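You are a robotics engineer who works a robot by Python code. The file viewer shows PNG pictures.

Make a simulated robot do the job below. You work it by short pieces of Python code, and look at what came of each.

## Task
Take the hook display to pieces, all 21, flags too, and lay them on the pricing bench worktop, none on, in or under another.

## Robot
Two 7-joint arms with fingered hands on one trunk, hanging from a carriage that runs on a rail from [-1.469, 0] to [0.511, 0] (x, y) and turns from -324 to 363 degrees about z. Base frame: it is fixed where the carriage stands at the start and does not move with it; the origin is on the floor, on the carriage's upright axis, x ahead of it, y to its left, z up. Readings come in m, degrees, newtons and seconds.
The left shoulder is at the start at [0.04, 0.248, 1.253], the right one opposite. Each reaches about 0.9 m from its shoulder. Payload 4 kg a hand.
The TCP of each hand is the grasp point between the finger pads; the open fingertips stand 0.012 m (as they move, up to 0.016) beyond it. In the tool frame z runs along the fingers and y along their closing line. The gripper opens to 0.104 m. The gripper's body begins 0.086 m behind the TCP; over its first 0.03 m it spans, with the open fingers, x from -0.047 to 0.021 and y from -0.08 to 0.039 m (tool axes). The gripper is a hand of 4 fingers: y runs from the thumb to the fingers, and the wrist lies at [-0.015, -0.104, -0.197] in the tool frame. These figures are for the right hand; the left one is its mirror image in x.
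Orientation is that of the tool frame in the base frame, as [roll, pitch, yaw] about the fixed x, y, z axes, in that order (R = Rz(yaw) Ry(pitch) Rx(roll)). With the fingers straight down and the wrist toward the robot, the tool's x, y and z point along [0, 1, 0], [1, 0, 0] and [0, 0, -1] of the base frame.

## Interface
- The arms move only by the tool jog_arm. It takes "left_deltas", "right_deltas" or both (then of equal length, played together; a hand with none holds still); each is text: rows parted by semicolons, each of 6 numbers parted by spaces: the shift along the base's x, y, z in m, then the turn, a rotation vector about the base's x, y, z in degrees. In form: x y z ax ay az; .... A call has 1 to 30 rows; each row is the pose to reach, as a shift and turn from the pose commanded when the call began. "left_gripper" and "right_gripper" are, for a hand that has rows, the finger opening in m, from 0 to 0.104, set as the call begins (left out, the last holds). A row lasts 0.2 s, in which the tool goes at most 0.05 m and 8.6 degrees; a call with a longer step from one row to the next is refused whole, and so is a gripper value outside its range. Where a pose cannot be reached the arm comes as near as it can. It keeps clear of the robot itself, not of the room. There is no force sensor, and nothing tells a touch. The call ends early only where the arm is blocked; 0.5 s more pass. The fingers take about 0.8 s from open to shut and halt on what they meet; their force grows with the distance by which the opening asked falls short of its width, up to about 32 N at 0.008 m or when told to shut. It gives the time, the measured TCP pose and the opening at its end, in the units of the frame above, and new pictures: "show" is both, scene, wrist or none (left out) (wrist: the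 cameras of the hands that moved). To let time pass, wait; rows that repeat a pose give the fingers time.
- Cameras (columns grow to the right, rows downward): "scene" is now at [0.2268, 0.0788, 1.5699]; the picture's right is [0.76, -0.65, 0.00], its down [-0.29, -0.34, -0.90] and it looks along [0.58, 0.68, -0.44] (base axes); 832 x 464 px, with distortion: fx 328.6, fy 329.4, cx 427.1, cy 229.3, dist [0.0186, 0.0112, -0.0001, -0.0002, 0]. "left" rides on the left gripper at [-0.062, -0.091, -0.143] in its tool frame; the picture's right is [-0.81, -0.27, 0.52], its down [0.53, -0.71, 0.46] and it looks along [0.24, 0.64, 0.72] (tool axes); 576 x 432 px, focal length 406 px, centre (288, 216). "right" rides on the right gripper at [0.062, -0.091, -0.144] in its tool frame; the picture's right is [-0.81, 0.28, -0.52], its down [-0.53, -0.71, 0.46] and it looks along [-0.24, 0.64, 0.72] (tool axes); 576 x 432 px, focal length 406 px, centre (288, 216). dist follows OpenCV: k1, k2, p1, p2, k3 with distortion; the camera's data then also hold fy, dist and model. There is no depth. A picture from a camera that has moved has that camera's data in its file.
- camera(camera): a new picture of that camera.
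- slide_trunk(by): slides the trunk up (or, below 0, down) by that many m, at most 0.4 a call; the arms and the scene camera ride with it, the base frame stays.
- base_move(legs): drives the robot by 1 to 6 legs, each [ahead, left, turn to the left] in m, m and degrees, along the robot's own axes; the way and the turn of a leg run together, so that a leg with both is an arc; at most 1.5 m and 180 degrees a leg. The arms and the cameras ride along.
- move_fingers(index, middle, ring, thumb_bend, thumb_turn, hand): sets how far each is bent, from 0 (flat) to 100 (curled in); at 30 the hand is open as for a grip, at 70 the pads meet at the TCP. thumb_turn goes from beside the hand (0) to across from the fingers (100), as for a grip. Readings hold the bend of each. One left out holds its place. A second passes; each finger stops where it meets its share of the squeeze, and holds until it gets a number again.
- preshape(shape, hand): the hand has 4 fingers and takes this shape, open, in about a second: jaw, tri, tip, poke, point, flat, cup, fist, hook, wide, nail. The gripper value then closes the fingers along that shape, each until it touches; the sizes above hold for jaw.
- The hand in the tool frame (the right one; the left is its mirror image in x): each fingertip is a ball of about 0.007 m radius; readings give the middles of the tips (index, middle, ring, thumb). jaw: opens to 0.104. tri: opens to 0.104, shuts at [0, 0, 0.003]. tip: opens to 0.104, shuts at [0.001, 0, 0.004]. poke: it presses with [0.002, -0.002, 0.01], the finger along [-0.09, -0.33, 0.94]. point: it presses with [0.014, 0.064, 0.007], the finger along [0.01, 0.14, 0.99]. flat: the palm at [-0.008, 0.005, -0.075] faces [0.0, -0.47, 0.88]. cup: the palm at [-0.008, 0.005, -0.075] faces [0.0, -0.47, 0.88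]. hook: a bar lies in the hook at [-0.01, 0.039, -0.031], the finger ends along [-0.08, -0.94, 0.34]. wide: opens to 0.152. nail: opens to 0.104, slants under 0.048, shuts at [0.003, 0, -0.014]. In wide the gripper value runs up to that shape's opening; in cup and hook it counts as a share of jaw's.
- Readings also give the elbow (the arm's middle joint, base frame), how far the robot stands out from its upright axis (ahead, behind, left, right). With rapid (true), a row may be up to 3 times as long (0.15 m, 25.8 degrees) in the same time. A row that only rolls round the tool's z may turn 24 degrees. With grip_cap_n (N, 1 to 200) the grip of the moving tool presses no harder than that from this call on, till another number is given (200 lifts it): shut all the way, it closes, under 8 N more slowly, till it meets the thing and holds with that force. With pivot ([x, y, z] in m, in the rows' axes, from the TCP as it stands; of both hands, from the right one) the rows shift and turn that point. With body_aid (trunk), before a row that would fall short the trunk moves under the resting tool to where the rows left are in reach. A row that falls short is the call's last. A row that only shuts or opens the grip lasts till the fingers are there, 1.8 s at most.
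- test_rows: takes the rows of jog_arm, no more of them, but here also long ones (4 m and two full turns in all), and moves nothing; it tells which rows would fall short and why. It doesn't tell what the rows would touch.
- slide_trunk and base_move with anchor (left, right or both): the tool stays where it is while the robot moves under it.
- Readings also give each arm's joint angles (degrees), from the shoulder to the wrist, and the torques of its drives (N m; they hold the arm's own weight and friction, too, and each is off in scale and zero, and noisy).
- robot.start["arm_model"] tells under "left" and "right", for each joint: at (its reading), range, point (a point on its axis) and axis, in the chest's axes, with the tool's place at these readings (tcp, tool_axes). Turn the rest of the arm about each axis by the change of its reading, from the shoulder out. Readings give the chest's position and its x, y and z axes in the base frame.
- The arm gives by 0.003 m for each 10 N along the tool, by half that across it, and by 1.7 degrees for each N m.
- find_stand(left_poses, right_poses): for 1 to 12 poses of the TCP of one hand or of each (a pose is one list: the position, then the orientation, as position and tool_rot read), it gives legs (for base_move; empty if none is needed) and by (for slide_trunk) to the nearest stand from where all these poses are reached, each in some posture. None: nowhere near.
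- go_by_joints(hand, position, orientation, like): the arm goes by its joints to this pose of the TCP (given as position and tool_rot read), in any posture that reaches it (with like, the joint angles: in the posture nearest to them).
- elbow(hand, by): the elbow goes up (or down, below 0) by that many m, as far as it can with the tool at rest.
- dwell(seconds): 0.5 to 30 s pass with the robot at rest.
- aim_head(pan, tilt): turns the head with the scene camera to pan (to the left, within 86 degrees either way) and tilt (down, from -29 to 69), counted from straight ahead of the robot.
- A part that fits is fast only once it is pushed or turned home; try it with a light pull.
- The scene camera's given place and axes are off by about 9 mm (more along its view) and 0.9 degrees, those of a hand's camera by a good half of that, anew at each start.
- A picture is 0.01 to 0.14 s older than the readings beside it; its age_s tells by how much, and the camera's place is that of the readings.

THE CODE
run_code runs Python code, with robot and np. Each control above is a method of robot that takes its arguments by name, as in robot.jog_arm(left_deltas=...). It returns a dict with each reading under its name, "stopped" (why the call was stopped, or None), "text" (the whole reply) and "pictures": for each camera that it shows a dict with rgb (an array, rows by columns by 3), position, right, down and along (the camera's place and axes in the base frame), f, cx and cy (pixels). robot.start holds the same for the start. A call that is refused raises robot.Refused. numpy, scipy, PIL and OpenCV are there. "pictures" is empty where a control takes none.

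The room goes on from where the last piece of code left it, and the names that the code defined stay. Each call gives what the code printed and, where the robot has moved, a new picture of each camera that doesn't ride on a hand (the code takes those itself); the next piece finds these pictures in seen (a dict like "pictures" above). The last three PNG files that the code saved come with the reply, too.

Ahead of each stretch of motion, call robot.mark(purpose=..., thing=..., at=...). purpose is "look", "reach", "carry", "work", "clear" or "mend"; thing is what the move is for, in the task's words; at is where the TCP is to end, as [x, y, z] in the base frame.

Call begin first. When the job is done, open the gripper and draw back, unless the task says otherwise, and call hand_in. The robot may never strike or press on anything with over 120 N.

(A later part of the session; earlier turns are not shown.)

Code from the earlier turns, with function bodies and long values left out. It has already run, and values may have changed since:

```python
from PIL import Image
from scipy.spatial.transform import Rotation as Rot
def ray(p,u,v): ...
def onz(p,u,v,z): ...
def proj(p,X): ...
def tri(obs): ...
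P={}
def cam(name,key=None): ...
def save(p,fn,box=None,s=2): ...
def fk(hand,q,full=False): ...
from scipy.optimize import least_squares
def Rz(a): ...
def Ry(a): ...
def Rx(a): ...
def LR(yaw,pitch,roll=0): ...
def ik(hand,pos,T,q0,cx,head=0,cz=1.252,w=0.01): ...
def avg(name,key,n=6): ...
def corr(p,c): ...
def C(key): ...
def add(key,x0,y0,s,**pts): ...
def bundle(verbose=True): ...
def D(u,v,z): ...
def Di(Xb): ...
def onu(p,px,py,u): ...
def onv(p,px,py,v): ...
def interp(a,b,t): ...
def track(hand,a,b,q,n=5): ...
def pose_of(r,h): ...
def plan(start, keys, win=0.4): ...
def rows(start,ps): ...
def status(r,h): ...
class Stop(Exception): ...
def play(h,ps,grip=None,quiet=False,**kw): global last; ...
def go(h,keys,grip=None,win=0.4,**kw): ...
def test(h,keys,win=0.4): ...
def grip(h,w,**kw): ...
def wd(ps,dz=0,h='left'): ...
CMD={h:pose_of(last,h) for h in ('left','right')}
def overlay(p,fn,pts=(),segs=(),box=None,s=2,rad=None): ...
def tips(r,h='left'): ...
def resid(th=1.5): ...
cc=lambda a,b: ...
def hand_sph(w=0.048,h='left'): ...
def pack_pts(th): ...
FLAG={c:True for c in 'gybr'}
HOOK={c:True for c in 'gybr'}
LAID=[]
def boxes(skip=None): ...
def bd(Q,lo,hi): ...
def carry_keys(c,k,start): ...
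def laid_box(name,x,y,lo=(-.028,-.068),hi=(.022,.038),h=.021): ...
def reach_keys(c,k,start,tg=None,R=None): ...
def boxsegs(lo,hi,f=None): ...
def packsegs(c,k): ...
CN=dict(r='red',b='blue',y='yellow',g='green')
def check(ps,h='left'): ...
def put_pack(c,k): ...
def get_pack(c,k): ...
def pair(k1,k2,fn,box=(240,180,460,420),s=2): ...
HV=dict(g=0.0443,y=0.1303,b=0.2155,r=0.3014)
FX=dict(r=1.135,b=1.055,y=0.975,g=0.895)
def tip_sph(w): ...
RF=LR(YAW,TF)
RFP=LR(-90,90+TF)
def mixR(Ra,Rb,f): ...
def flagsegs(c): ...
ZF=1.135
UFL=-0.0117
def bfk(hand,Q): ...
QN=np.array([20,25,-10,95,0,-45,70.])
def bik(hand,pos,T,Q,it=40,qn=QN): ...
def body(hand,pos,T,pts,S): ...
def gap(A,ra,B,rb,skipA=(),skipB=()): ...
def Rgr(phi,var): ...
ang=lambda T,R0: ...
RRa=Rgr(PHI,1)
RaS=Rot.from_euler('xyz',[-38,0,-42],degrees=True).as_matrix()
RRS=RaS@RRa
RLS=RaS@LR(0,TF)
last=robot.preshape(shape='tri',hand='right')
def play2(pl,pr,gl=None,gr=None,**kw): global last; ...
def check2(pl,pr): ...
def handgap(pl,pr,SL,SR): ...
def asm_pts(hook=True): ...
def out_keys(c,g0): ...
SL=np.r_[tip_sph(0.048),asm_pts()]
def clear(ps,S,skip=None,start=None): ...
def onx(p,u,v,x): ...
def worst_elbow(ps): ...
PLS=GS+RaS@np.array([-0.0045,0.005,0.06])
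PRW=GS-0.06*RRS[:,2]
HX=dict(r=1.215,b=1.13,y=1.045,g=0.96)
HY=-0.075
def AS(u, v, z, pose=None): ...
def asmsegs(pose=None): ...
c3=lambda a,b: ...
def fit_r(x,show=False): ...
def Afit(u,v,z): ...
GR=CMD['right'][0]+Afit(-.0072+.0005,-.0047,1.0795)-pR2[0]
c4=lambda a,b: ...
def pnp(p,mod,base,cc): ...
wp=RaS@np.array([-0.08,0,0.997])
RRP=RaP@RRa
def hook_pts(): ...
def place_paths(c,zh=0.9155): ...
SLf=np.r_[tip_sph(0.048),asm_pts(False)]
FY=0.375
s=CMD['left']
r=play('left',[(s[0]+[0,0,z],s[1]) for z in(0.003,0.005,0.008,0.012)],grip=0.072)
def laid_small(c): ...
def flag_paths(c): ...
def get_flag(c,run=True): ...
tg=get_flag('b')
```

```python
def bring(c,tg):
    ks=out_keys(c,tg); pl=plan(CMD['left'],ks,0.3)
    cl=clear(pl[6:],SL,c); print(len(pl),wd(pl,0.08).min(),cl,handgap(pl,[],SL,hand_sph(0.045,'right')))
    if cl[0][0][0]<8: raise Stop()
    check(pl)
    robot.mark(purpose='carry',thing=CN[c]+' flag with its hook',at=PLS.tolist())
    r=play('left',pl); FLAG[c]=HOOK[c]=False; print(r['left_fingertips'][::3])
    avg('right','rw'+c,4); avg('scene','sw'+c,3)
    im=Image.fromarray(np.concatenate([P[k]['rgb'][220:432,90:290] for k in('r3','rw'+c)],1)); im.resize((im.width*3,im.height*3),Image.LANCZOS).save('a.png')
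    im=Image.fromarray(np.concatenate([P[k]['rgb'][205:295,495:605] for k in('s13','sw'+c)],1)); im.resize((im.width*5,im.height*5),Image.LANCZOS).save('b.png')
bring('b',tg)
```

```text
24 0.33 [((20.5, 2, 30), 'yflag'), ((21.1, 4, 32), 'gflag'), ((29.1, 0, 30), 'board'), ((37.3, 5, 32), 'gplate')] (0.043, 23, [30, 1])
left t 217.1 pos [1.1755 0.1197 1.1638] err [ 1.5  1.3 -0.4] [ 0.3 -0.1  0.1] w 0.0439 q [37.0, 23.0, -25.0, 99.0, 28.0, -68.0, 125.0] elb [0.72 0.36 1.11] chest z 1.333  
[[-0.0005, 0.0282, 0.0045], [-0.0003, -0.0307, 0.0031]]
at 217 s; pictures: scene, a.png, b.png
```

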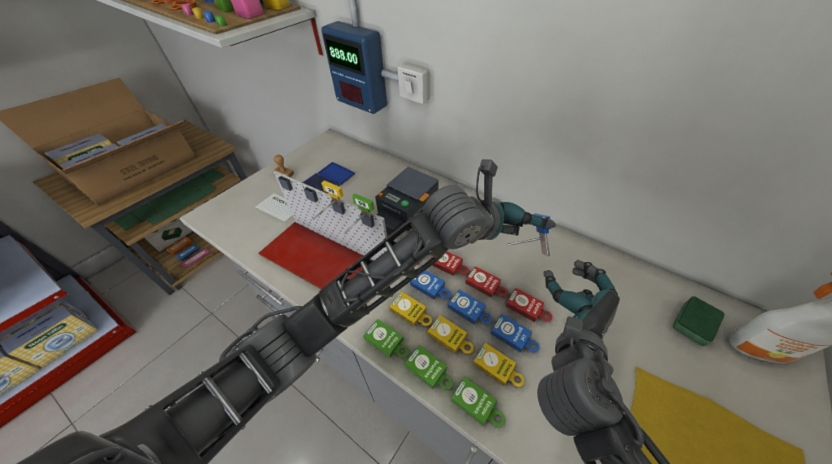

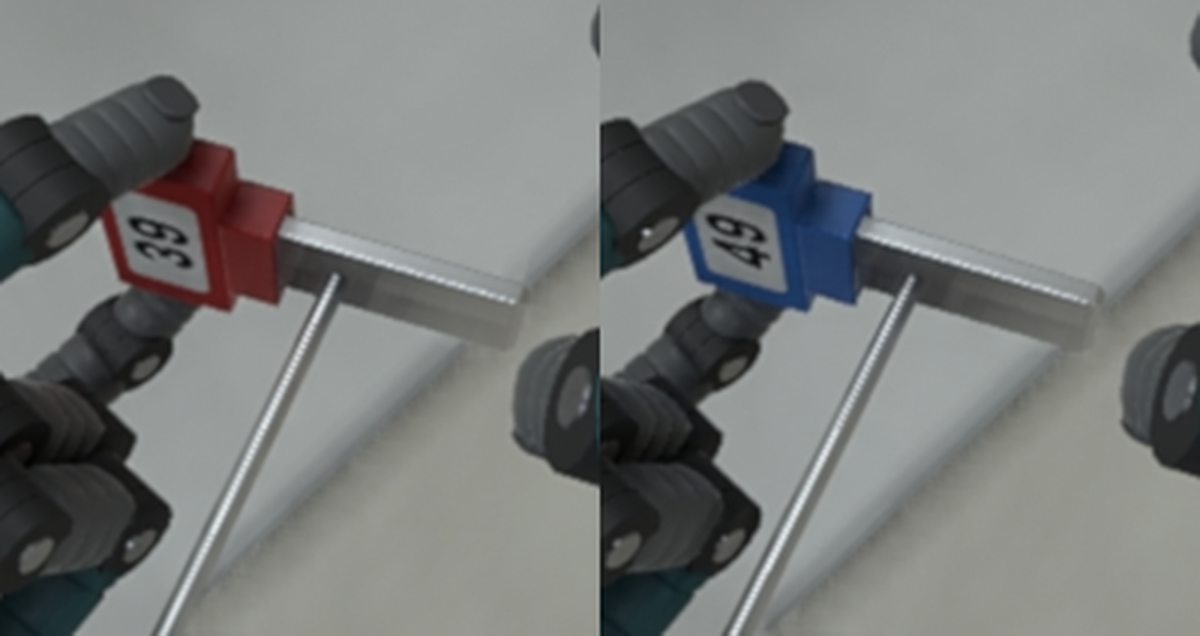

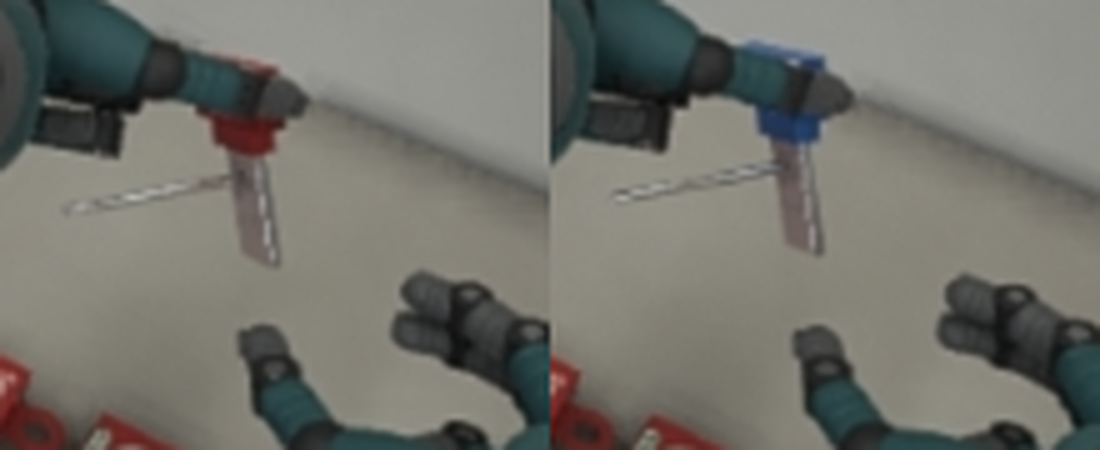

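```python
def shift(rp,sp):
    # plate's near bottom corner: pixels in the right halves of the two comparison pictures
    a=tri([(C('r3'),90+520/3,220+298/3),(C('s13'),495+277/5,205+267/5)])
    b=tri([(C('r3'),90+(rp[0]-600)/3,220+rp[1]/3),(C('s13'),495+(sp[0]-550)/5,205+sp[1]/5)])
    print('shift u,v,w',RaS.T@(b[0]-a[0]),a[1],b[1]); return b[0]-a[0]
def part(c,dv):
    G2=GR+dv+RaS@np.array([-0.001,-0.002,-0.002])
    pr=plan(CMD['right'],[(G2-0.025*RRS[:,2],RRS,0.10),(G2,RRS,0.06)],0.3); check(pr,'right')
    robot.mark(purpose='reach',thing='hook of the '+CN[c]+' flag',at=G2.tolist())
    play('right',pr); avg('right','ra'+c,2)
    r=grip('right',0.0,grip_cap_n=20,quiet=True); print(r['right_fingertips']); avg('right','rg'+c,2)
    pair('r5','rg'+c,'a.png',(150,200,370,400),3)
def pull(c):
    pl=plan(CMD['left'],[(CMD['left'][0]+0.016*wp,RLS,0.018)],0.3); pr=plan(CMD['right'],[(CMD['right'][0]-0.011*wp,RRS,0.0125)],0.3)
    check2(pl,pr)
    robot.mark(purpose='work',thing=CN[c]+' flag and its hook',at=pl[-1][0].tolist())
    r=play2(pl,pr,grip_cap_n=20); print(r['right_fingertips'],r['left_fingertips'])
    avg('right','rs'+c,3); avg('left','ls'+c,2); pair('r6','rs'+c,'b.png',(70,170,370,432),2); pair('lf6','ls'+c,'c.png',(240,180,400,420),2)
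dv=shift((1100,299),(820,255))
assert np.linalg.norm(dv)<0.008
part('b',dv)
```

```text
shift u,v,w [0.0007 0.0051 0.0034] [0.0003, 0.0003] [0.0005, 0.0005]
right t 218.6 pos [1.1551 0.0867 1.122 ] err [-0.3 -1.  -1. ] [0.3 0.  0.1] w 0.0422 q [48.0, 11.0, -65.0, 87.0, -20.0, -56.0, 150.0] elb [ 0.76 -0.29  1.13] chest z 1.3328  
[[0.0069, 0.0069, -0.0002], [-0.0066, 0.0048, 0.0044], [-0.025, -0.0069, -0.0626], [0.0012, -0.0081, 0.0021]]
at 221 s; pictures: scene, a.png
```

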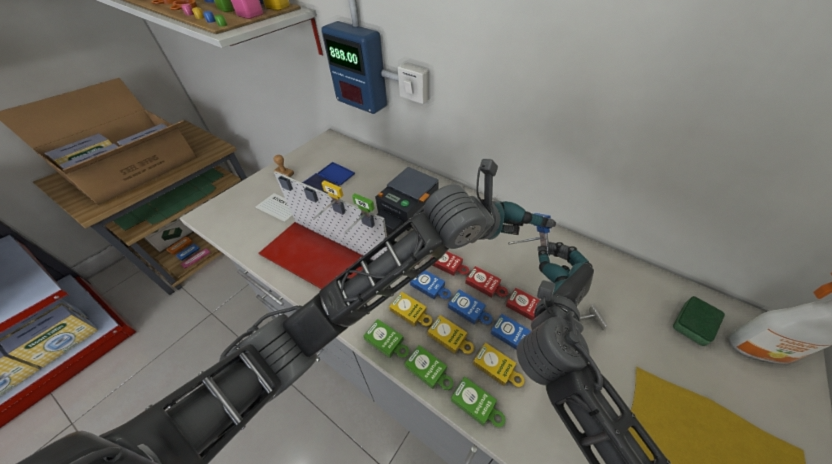

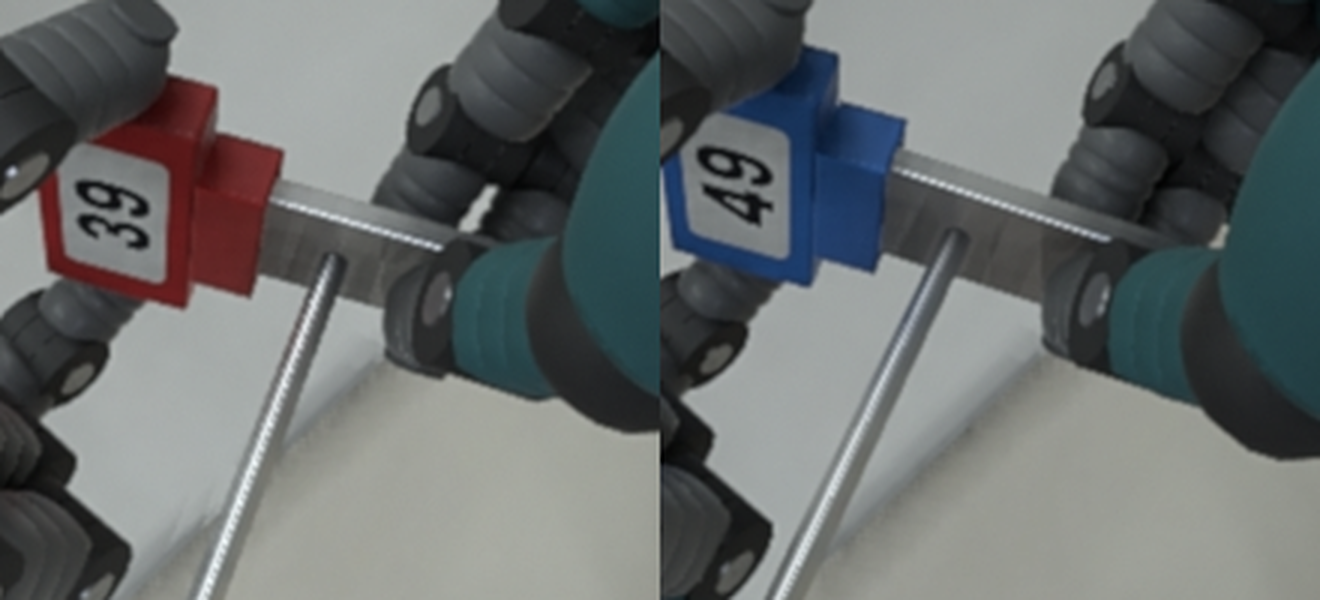

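```python
avg('right','rgb',4); save(P['rgb'],'a.png',(140,160,440,432),4); save(P['rab'],'b.png',(140,160,440,432),4)
save(avg('scene','sgb',4),'c.png',(500,200,600,300),9)
print(last['right_bend'],last['right_gripper_width'])
```

```text
[71.0, 70.0, 99.0, 68.0, 100.0] 0.0054
at 221 s; pictures: a.png, b.png, c.png
```

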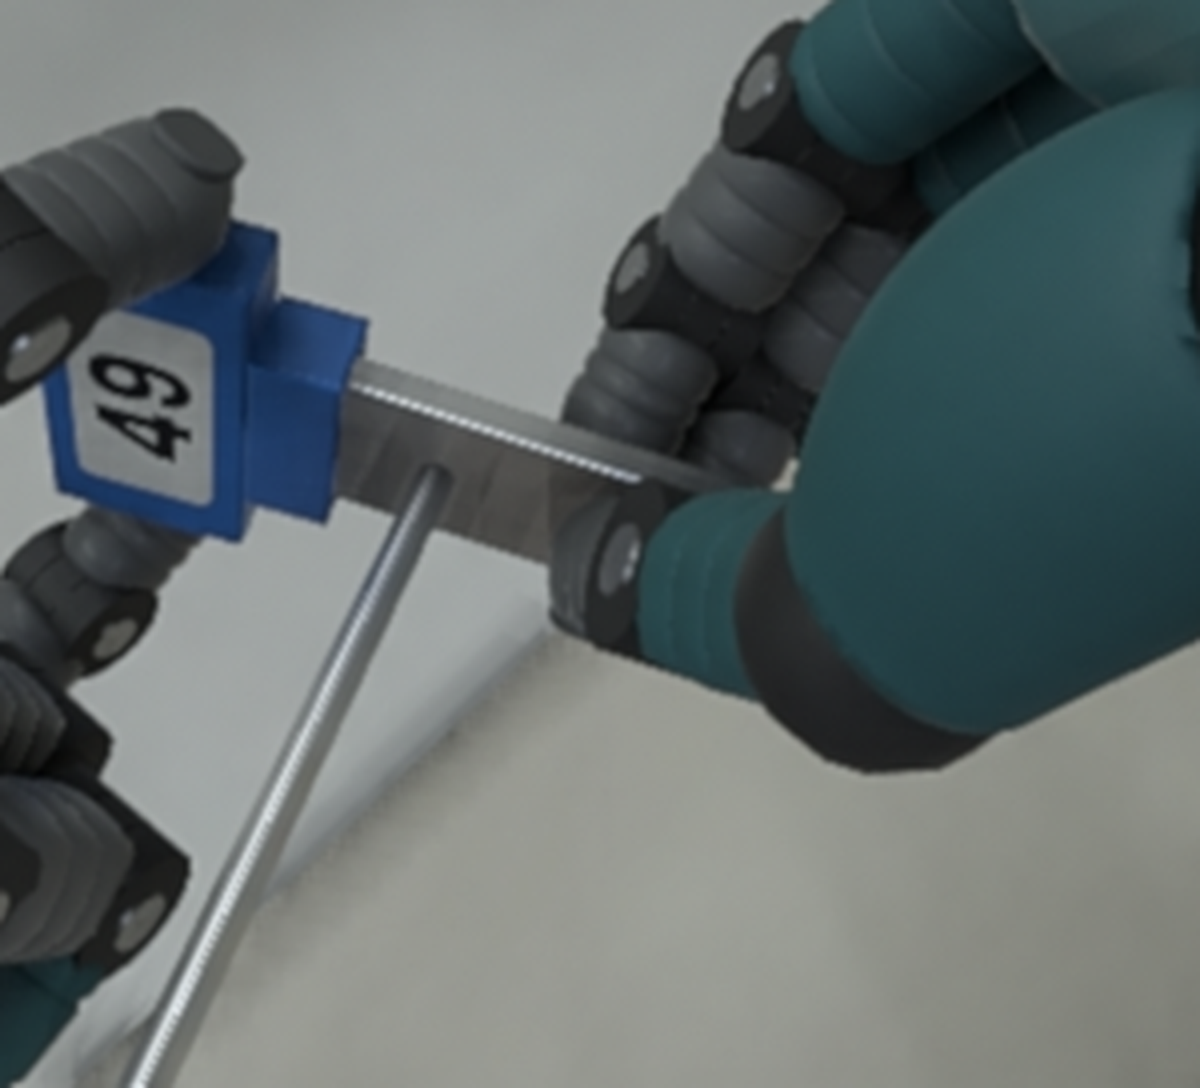

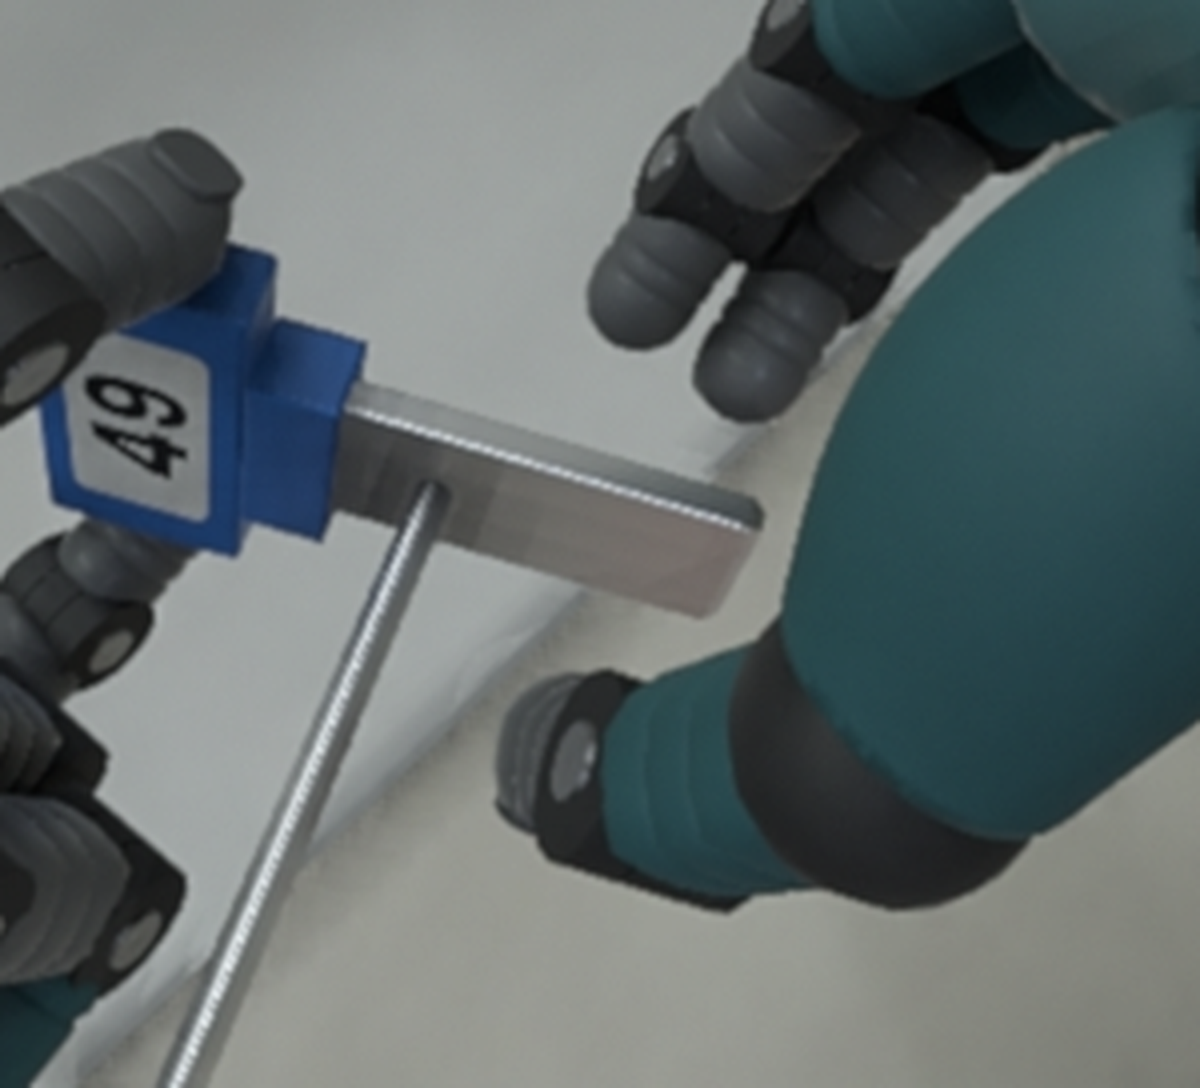

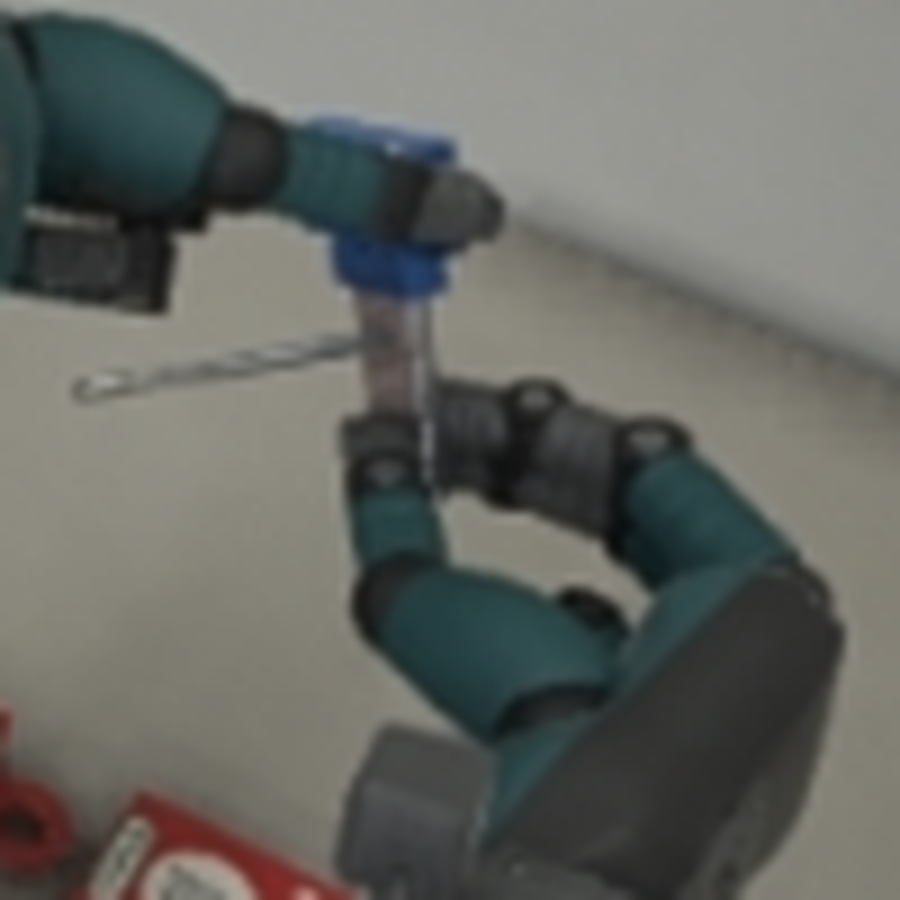

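```python
pull('b')
```

```text
left t 222.7 pos [1.1806 0.1274 1.1768] err [1.  0.9 0. ] [ 0.3 -0.1  0.1] w 0.0401 q [39.0, 23.0, -24.0, 98.0, 29.0, -69.0, 124.0] elb [0.73 0.36 1.11] chest z 1.3328  
right t 222.7 pos [1.154  0.0819 1.1152] err [ 2.5 -0.2  0.9] [ 0.2 -0.1  0.2] w 0.0053 q [47.0, 12.0, -64.0, 88.0, -21.0, -56.0, 150.0] elb [ 0.76 -0.29  1.12] chest z 1.3328  
[[0.007, 0.01, 0.0022], [-0.0098, 0.0014, 0.0027], [-0.0247, -0.0039, -0.0663], [0.0023, -0.0076, 0.0015]] [[0.0012, 0.028, 0.0035], [0.009, -0.0031, -0.0594], [0.0248, -0.004, -0.0652], [0.0, -0.0299, 0.0034]]
at 223 s; pictures: scene, b.png, c.png
```

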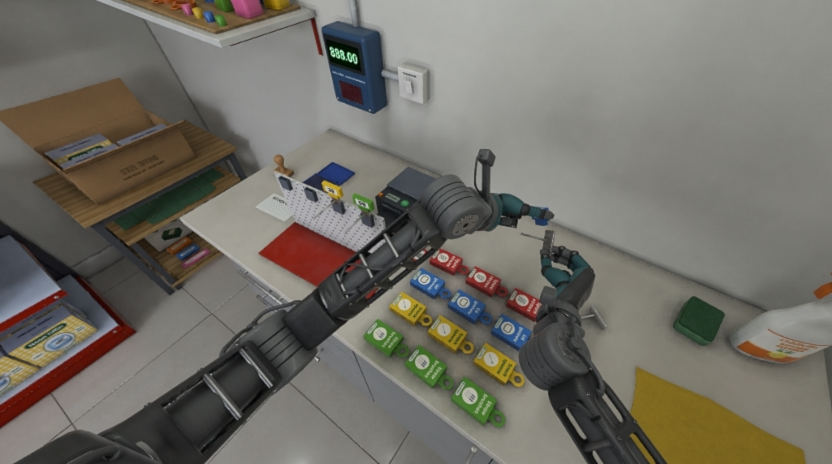

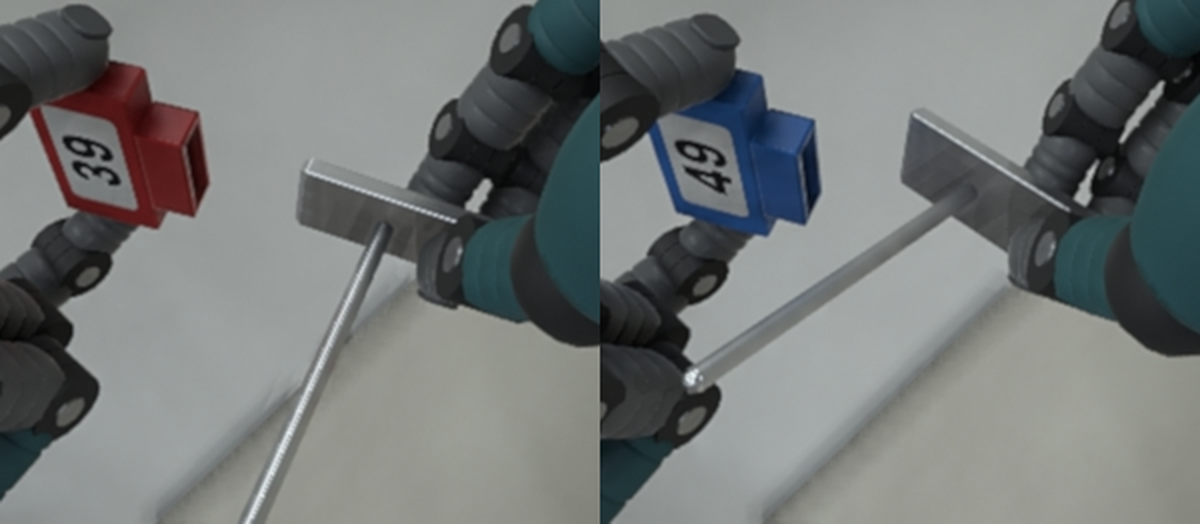

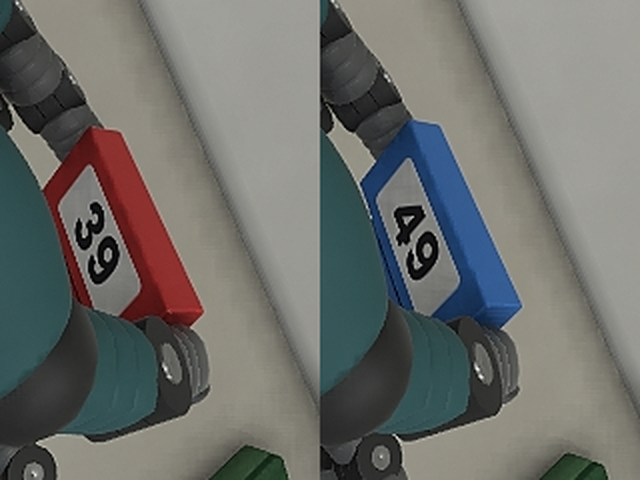

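```python
avg('right','rsb',4); save(P['rsb'],'a.png',(90,190,390,432),4)
save(avg('scene','ssb',5),'c.png',(500,200,600,300),9)
```

```text
at 223 s; pictures: a.png, c.png
```

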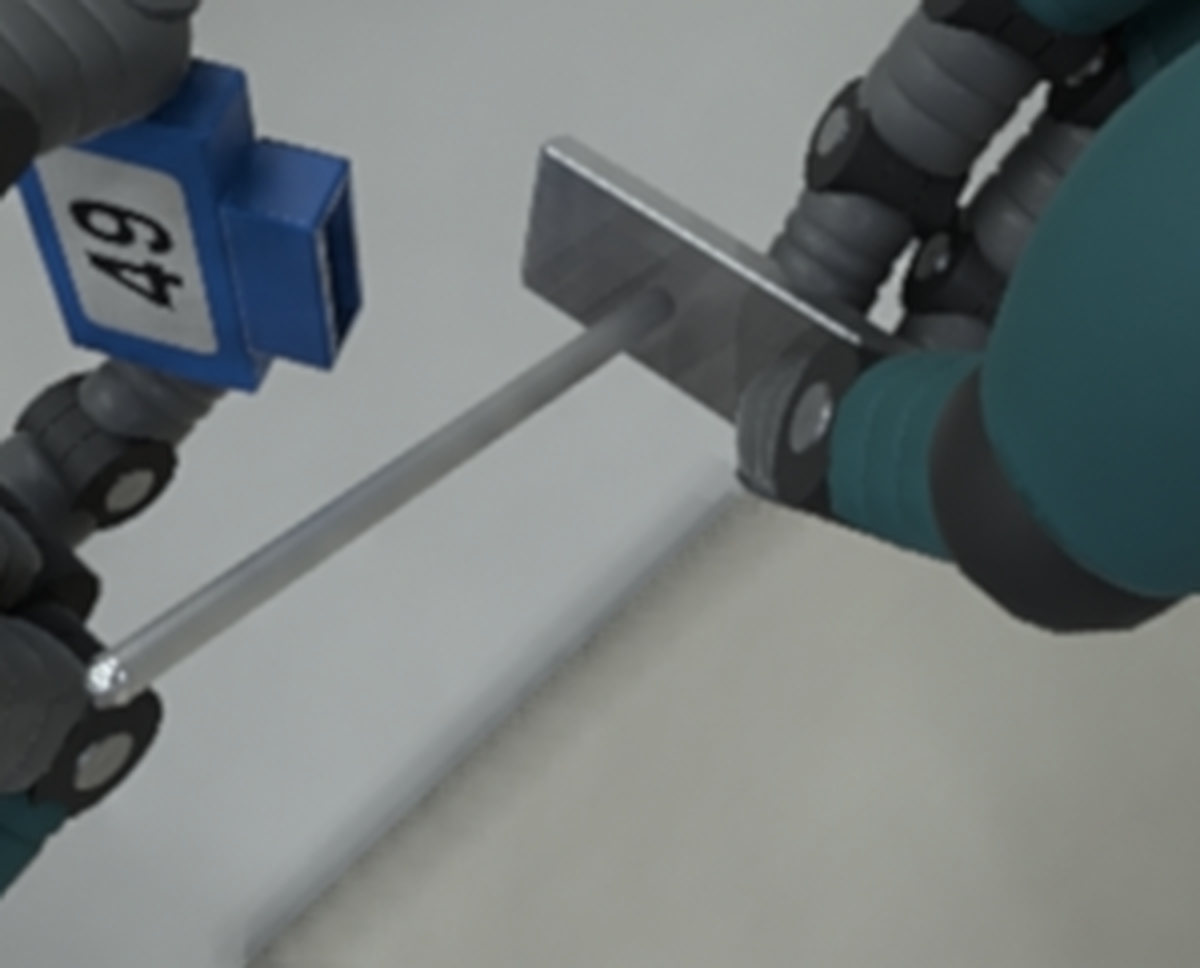

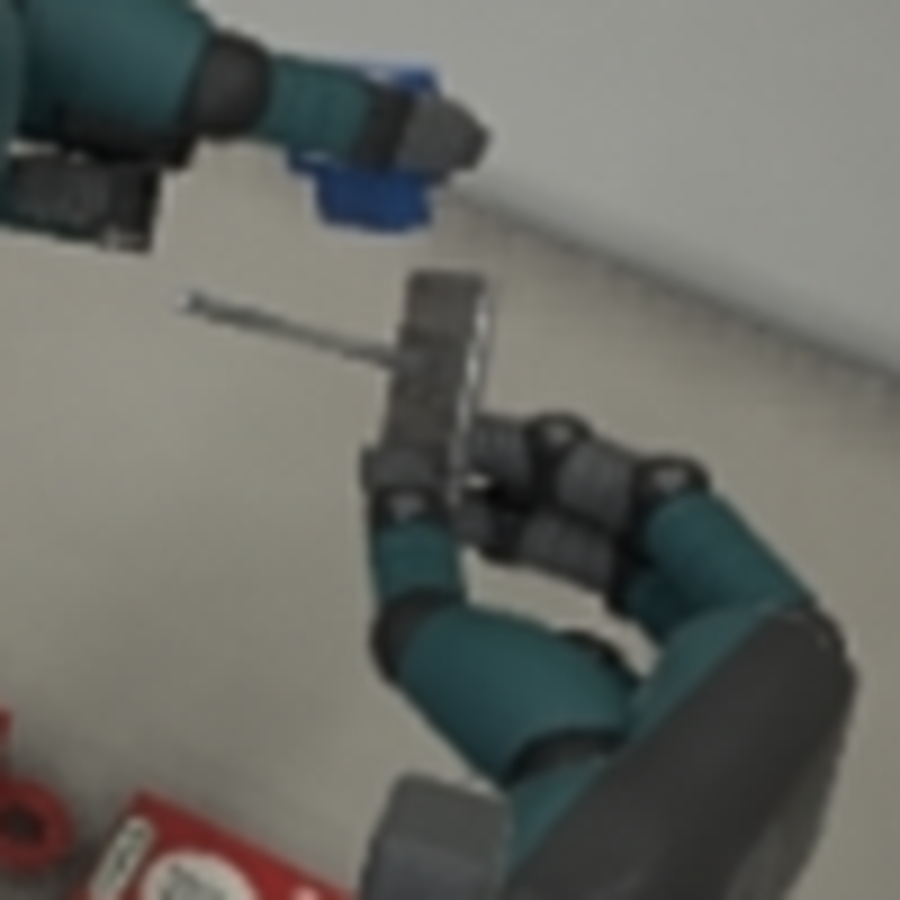

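```python
HM=dict(tnf=(-.002,-.0107,.020),tnb=(.002,-.0107,.020),tff=(-.002,.0107,.020),root=(-.002,0,0),tip=(-.073,0,.003))
def fit_hook(obs,lines=()):
    pR=pose_of(last,'right'); R0=pR[1]@RRa.T; p0=pR[0]+R0@np.array([0,.002,.021])
    def pose(x): return p0+R0@x[:3],R0@Rot.from_rotvec(np.radians(x[3:6])).as_matrix()
    def f(x):
        p,R=pose(x); res=[]
        for key,n,uv in obs:
            off=x[6:8] if key[0]=='s' else 0
            res+=list((proj(C(key),p+R@np.array(HM[n]))[0]+off-uv)/0.6)
        for key,vv,uv in lines:
            a,b=proj(C(key),[p+R@np.array([-.002,vv,.02]),p+R@np.array([-.002,vv,-.034])]); d=(b-a)/np.linalg.norm(b-a); e=np.array(uv)-a
            res.append((d[0]*e[1]-d[1]*e[0])/0.6)
        return np.r_[res,x[6:8]/0.8]
    s=least_squares(f,np.zeros(8),x_scale=[.001]*3+[1]*5); print(s.x.round(4),s.fun.round(1))
    p,R=pose(s.x); return pR[1].T@(p-pR[0]),pR[1].T@R
ca=lambda a,b:np.array([90+a/4,190+b/4]); cs=lambda a,b:np.array([500+a/9,200+b/9])
hp,hR=fit_hook([('rsb','tnf',ca(546,150)),('rsb','tnb',ca(570,137)),('rsb','tff',ca(523,282)),('rsb','root',ca(657,305)),('rsb','tip',ca(105,680)),
  ('ssb','tip',cs(180,300)),('ssb','tff',cs(408,272)),('ssb','tnb',cs(490,277)),('ssb','root',cs(410,360))],[('rsb',-.0107,ca(858,338)),('rsb',.0107,ca(735,420))])
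print('tips in hook frame',[(hR.T@(np.array(t)-hp)).round(4) for t in last['right_fingertips']])
def hook_place(c,hp,hR,yaw=-42,tilt=7.5):
    Rh=Rz(yaw)@Ry(-tilt)@Rx(-90); Rt=Rh@hR.T
    root=np.array([HX[c],HY,0])+Rz(-42)@np.array([0,0.019,0]); root[2]=0.9+0.0107*np.cos(np.radians(tilt))+0.0003
    p=root-Rt@hp
    return p,Rt
for yaw in(-42,-55,-65):
    p_,Rt=hook_place('b',hp,hR,yaw)
    S=hand_sph(0.002,'right'); W=p_+S[:,:3]@Rt.T
    print(yaw,p_,'tips z',[round((p_+Rt@np.array(t))[2],4) for t in last['right_fingertips']],'lowest',(W[:,2]-S[:,3]).round(3),np.degrees(Rot.from_matrix(Rt@RRP.T).as_rotvec()).round(0),bik('right',p_[None],Rt[None],QN[None].copy())[:3],worst_elbow([(p_,Rt)]))
```

```text
[ 0.003   0.0022  0.0004 -6.4353 21.441  15.2514 -0.3239 -0.7613] [-1.2 -1.1 -1.6 -1.2  0.9  1.5  2.7 -1.3  0.6 -0.4 -1.2 -0.4 -1.4 -0.2  0.3  0.3  2.6  1.  -1.3 -1.8 -0.4 -1. ]
tips in hook frame [array([ 0.0104, -0.0057, -0.0114]), array([ 0.0101,  0.0041, -0.0275]), array([ 0.0064, -0.0481, -0.0752]), array([-0.0034,  0.0005, -0.0215])]
-42 [ 1.1313 -0.0795  0.9134] tips z [np.float64(0.9179), np.float64(0.9082), np.float64(0.9595), np.float64(0.91)] lowest [0.909 0.902 0.929 0.923 0.958 0.951 0.96  0.924 0.936 0.9   0.916 0.93  0.949 0.954 0.962 0.975 0.993] [ -7. -13.  22.] (array([[ 20.1497,  12.9071, -38.0763,  85.2009, -24.547 , -45.5651,  77.4266]]), array([0.]), array([35.9071])) [-0.382]
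-55 [ 1.1274 -0.0765  0.9134] tips z [np.float64(0.9179), np.float64(0.9082), np.float64(0.9595), np.float64(0.91)] lowest [0.909 0.902 0.929 0.923 0.958 0.951 0.96  0.924 0.936 0.9   0.916 0.93  0.949 0.954 0.962 0.975 0.993] [ -8. -12.   9.] (array([[ 22.7154,   9.5114, -43.2167,  82.5092, -34.628 , -59.4149,  91.8027]]), array([0.]), array([32.5114])) [-0.35]
-65 [ 1.1249 -0.0736  0.9134] tips z [np.float64(0.9179), np.float64(0.9082), np.float64(0.9595), np.float64(0.91)] lowest [0.909 0.902 0.929 0.923 0.958 0.951 0.96  0.924 0.936 0.9   0.916 0.93  0.949 0.954 0.962 0.975 0.993] [ -9. -11.  -1.] (array([[ 25.6716,   5.8585, -46.5767,  78.033 , -38.6794, -69.9196, 100.0619]]), array([0.]), array([28.8585])) [-0.319]
at 223 s; pictures: none, as the robot has not moved
```

```python
def fit_hook(obs,lines=()):
    pR=pose_of(last,'right'); R0=pR[1]@RRa.T; p0=pR[0]+R0@np.array([0,.002,.021]); T=np.array(tips(last,'right'))[[0,1,3]]
    def pose(x): return p0+R0@x[:3],R0@Rot.from_rotvec(np.radians(x[3:6])).as_matrix()
    def f(x):
        p,R=pose(x); res=[]
        for key,n,uv in obs:
            off=x[6:8] if key[0]=='s' else 0
            res+=list((proj(C(key),p+R@np.array(HM[n]))[0]+off-uv)/0.8)
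        for key,vv,uv in lines:
            a,b=proj(C(key),[p+R@np.array([-.002,vv,.02]),p+R@np.array([-.002,vv,-.034])]); d=(b-a)/np.linalg.norm(b-a); e=np.array(uv)-a
            res.append((d[0]*e[1]-d[1]*e[0])/0.8)
        return np.r_[res,x[6:8]/1.2,((T-p)@R[:,0]-[.0068,.0068,-.0068])/0.0008]
    s=least_squares(f,np.zeros(8),x_scale=[.001]*3+[1]*5); print(s.x.round(4),s.fun.round(1))
    p,R=pose(s.x); return pR[1].T@(p-pR[0]),pR[1].T@R
hp,hR=fit_hook([('rsb','tnf',ca(546,150)),('rsb','tnb',ca(570,137)),('rsb','tff',ca(523,282)),('rsb','root',ca(657,305)),('rsb','tip',ca(105,680)),
  ('ssb','tip',cs(180,300)),('ssb','tff',cs(408,272)),('ssb','tnb',cs(490,277)),('ssb','root',cs(410,360))],[('rsb',-.0107,ca(858,338)),('rsb',.0107,ca(735,420))])
print('tips in hook frame',[(hR.T@(np.array(t)-hp)).round(4) for t in last['right_fingertips']])
p_,Rt=hook_place('b',hp,hR,-48)
print(p_,'tips z',[round((p_+Rt@np.array(t))[2],4) for t in last['right_fingertips']],np.degrees(Rot.from_matrix(Rt@RRP.T).as_rotvec()).round(0),worst_elbow([(p_,Rt)]))
```

```text
[ 0.005   0.0052  0.0011 -7.1539 21.7754 13.8881 -0.29    0.0093] [-1.5 -0.1 -1.8 -0.3  1.4  0.6  1.1 -1.5  2.8 -1.4 -1.4 -0.9 -0.8 -0.   0.2  0.2  2.1  0.7 -2.1 -0.6 -0.2  0.   2.1  1.6  1.8]
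tips in hook frame [array([ 0.0085, -0.0077, -0.0131]), array([ 0.008 ,  0.0022, -0.0292]), array([ 0.0061, -0.0497, -0.0773]), array([-0.0053, -0.0017, -0.0234])]
[ 1.1267 -0.0778  0.9152] tips z [np.float64(0.9196), np.float64(0.9098), np.float64(0.961), np.float64(0.9119)] [ -6. -12.  17.] [-0.373]
at 223 s; pictures: none, as the robot has not moved
```

```python
def hook_pts2(hp,hR):
    g=np.array([[u,v,w] for u in(-.002,.002) for v in(-.0107,.0107) for w in(-.034,.02)]+[[u,0,.002] for u in(-.025,-.05,-.075)])
    return np.c_[hp+g@hR.T,np.full(len(g),0.001)]
def lay_both(c,tr,Rt,hp,hR):
    tl=np.array([FX[c],FY,0.914]); s=CMD['left']
    mid=(s[0]+tl)/2*[1,1,0]+[0.01,-0.015,1.10]
    kl=[(mid,mixR(s[1],RFP,0.55),0.2),(tl+[0,0,0.06],RFP,0.2),(tl+[0,0,0.015],RFP,0.13),(tl,RFP,0.04)]
    kr=[(tr+[0,0,0.065],Rt,0.11),(tr+[0,0,0.015],Rt,0.10),(tr,Rt,0.04)]
    pl,pr=plan(s,kl,0.3),plan(CMD['right'],kr,0.3); SR=np.r_[hand_sph(0.002,'right'),hook_pts2(hp,hR)]
    a,b,g=clear(pl,SLf),clear(pr,SR),handgap(pl,pr,SLf,SR)
    print(len(pl),len(pr),wd(pl,0.08).min(),worst_elbow(pr).min(),a,b,g)
    if a[0][0][0]<4 or b[0][0][0]<4 or g[0]<0.008: raise Stop()
    check2(pl,pr)
    robot.mark(purpose='carry',thing=CN[c]+' flag and its hook',at=tl.tolist())
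    r=play2(pl,pr); print(r['right_fingertips'],r['stands out'])
    avg('right','rp'+c,2); avg('left','lq'+c,2)
    robot.mark(purpose='clear',thing=CN[c]+' flag and its hook',at=tl.tolist())
    r=play2([CMD['left']],[CMD['right']],gl=0.066,gr=0.03); laid_small(c)
    avg('right','ro'+c,2); avg('left','lr'+c,2)
    pair('rp'+c,'ro'+c,'a.png',(100,190,380,432),2); pair('lq'+c,'lr'+c,'b.png',(230,200,400,420),3)
lay_both('b',p_+[0,0,0.001],Rt,hp,hR)
```

```text
20 16 0.47 -0.39 [((11.1, 18, 1), 'b0'), ((13.0, 18, 27), 'foot'), ((14.5, 18, 0), 'rflagL'), ((14.7, 18, 10), 'y0')] [((9.2, 14, 24), 'rhookR'), ((17.3, 14, 27), 'b2'), ((40.2, 14, 24), 'rhookP'), ((40.8, 14, 27), 'r2')] (0.018, 0, [6, 27])
left t 227.1 pos [1.057  0.3755 0.9136] err [ 2.   0.5 -0.4] [-0.5  0.1 -0.1] w 0.0401 q [35.0, 55.0, -55.0, 97.0, 21.0, -63.0, 41.0] elb [0.65 0.5  1.18] chest z 1.3334  
right t 227.1 pos [ 1.1286 -0.0775  0.9158] err [ 1.9  0.3 -0.4] [0.1 0.  0.1] w 0.0044 q [49.0, 27.0, -82.0, 85.0, -12.0, -61.0, 116.0] elb [ 0.75 -0.37  1.14] chest z 1.3334  
[[0.0076, 0.0091, 0.001], [-0.0064, 0.0015, 0.0046], [-0.0247, -0.0039, -0.0663], [0.0014, -0.0082, 0.0022]] [0.675, 0.094, 0.581, 0.439]
left t 229.3 pos [1.0568 0.375  0.9149] err [1.8 0.  0.9] [0.  0.3 0. ] w 0.0685 q [35.0, 55.0, -55.0, 97.0, 21.0, -64.0, 41.0] elb [0.65 0.5  1.17] chest z 1.3326  
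right t 229.3 pos [ 1.1307 -0.0783  0.9205] err [ 4.  -0.5  4.3] [ 0.1 -0.3 -0.1] w 0.0288 q [50.0, 27.0, -82.0, 85.0, -12.0, -61.0, 116.0] elb [ 0.75 -0.37  1.14] chest z 1.3326
at 229 s; pictures: scene, a.png, b.png
```

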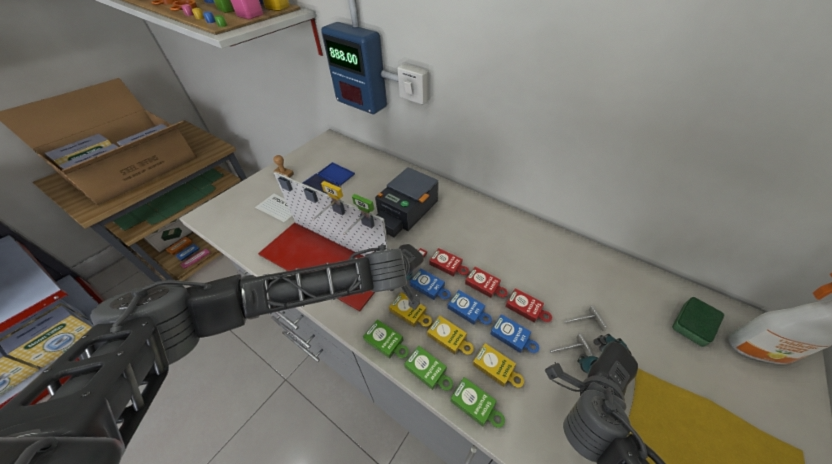

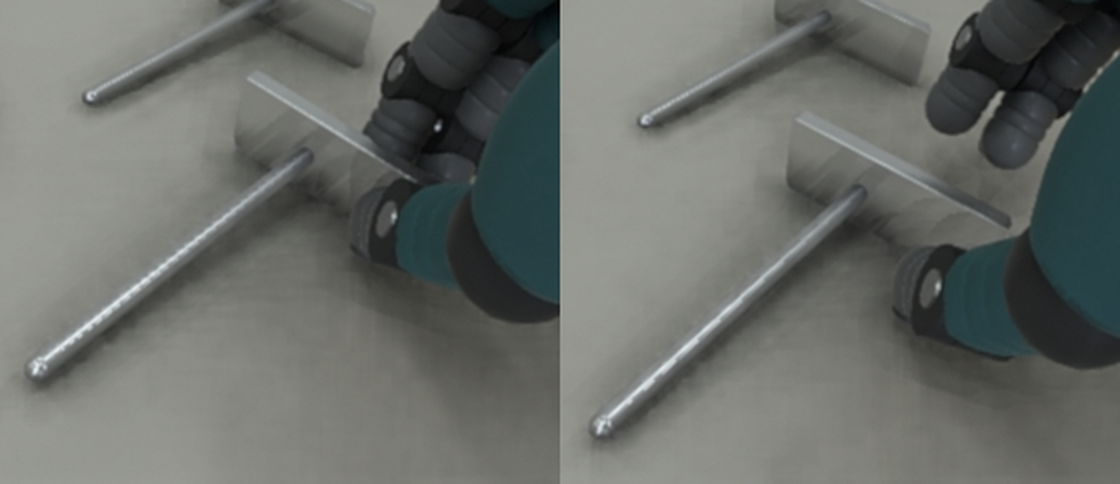

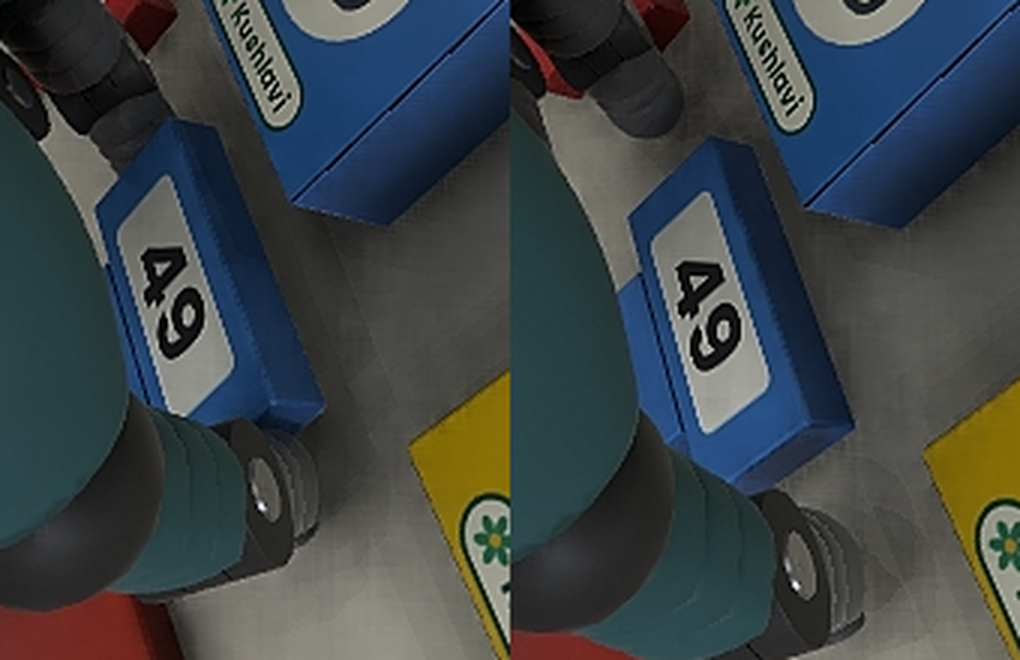

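```python
def get_flag(c,run=True):
    pl,pr,tg=flag_paths(c)
    cl=clear(pl[1:],tip_sph(0.07)); way=clear(pl[1:-4],tip_sph(0.07)); print(len(pl),len(pr),wd(pl,0.08).min(),worst_elbow(pr).min(),cl,clear(pr[2:],hand_sph(0.03,'right'))[:2],handgap(pl,pr,tip_sph(0.072),hand_sph(0.045,'right')))
    print('on the way',way)
    if cl[0][0][0]<4 or way[0][0][0]<10 or wd(pl,0.08).min()<0.28: raise Stop()
    check2(pl,pr)
    robot.mark(purpose='reach',thing=CN[c]+' flag',at=tg.tolist())
    play2(pl,pr)
    avg('left','lfa'+c,2)
    r=grip('left',0.0,grip_cap_n=12); print([Di(t) for t in tips(last)][::3])
    avg('left','lfg'+c,2); overlay(C('lfg'+c),'c.png',tips(last),flagsegs(c),box=(230,170,430,420),s=3,rad=0.007)
    return tg
tg=get_flag('y')
```

```text
24 14 0.31 -0.394 [((7.0, 21, 6), 'yrod'), ((8.5, 20, 9), 'yflag'), ((12.5, 21, 10), 'gflag'), ((15.8, 0, 0), 'rflagL')] [((18.4, 0, 9), 'bhookP'), ((27.6, 0, 9), 'bhookR')] (0.202, 9, [16, 16])
on the way [((15.8, 0, 0), 'rflagL'), ((19.0, 0, 9), 'bflagL'), ((20.0, 4, 5), 'board'), ((20.9, 0, 0), 'b0')]
left t 235.3 pos [1.0354 0.5492 1.1345] err [-1.8  1.6 -0.5] [-0.   0.1 -0.2] w 0.0685 q [2.0, 14.0, 23.0, 117.0, -18.0, -56.0, 105.0] elb [0.56 0.33 1.02] chest z 1.3328  
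right t 235.3 pos [1.1112 0.041  1.1365] err [-0.2 -1.1 -0. ] [ 0.1  0.1 -0. ] w 0.0302 q [44.0, 21.0, -64.0, 103.0, -18.0, -62.0, 148.0] elb [ 0.74 -0.34  1.12] chest z 1.3328  
left t 237.7 pos [1.0369 0.5495 1.1352] err [-0.3  1.9  0.2] [-0.   0.1 -0.2] w 0.0433 q [2.0, 14.0, 23.0, 117.0, -18.0, -56.0, 105.0] elb [0.56 0.34 1.02] chest z 1.3328  
[array([-0.0083,  0.1602,  1.1344]), array([-0.0094,  0.1001,  1.134 ])]
at 238 s; pictures: scene, c.png
```

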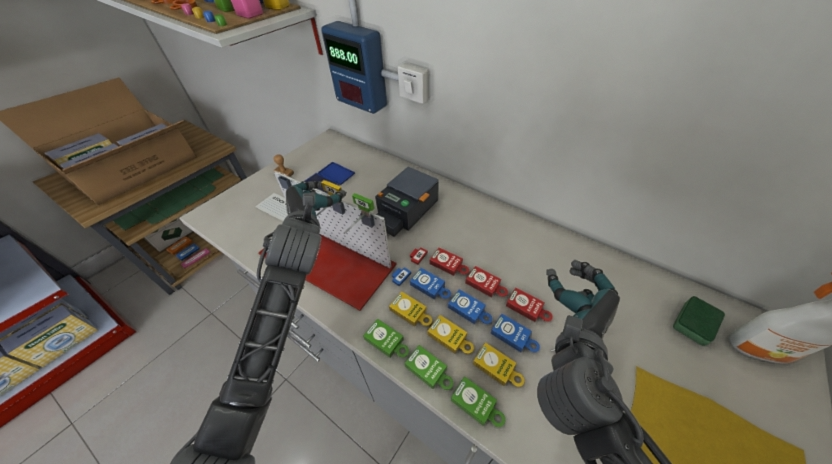

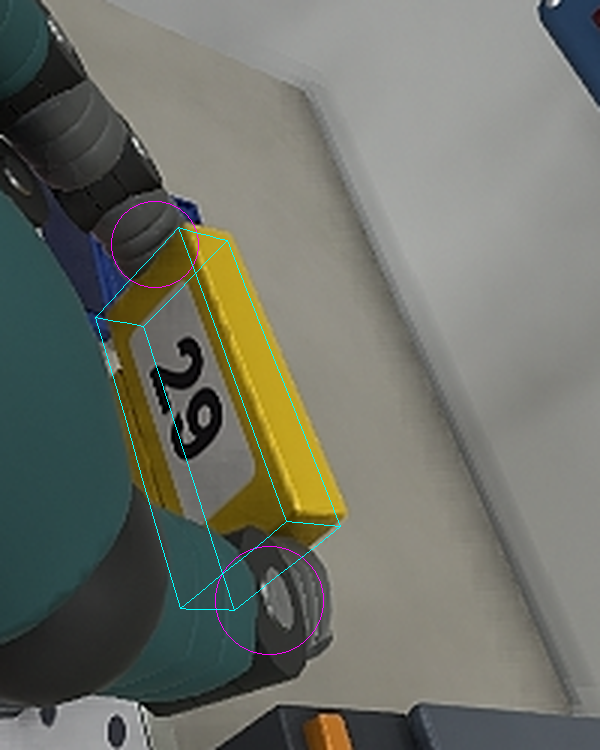

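```python
avg('left','lfgy',4)
im=Image.fromarray(np.concatenate([P[k]['rgb'][225:400,250:360] for k in('lf2','lfgb','lfgy')],1)); im.resize((im.width*4,im.height*4),Image.LANCZOS).save('a.png')
save(avg('scene','sgy',5),'b.png',(295,165,375,225),12)
print(last['left_fingertips'])
```

```text
[[-0.0005, 0.027, 0.0038], [0.0091, -0.0038, -0.0584], [0.0247, -0.0047, -0.0654], [0.0001, -0.0331, 0.0031]]
at 238 s; pictures: a.png, b.png
```

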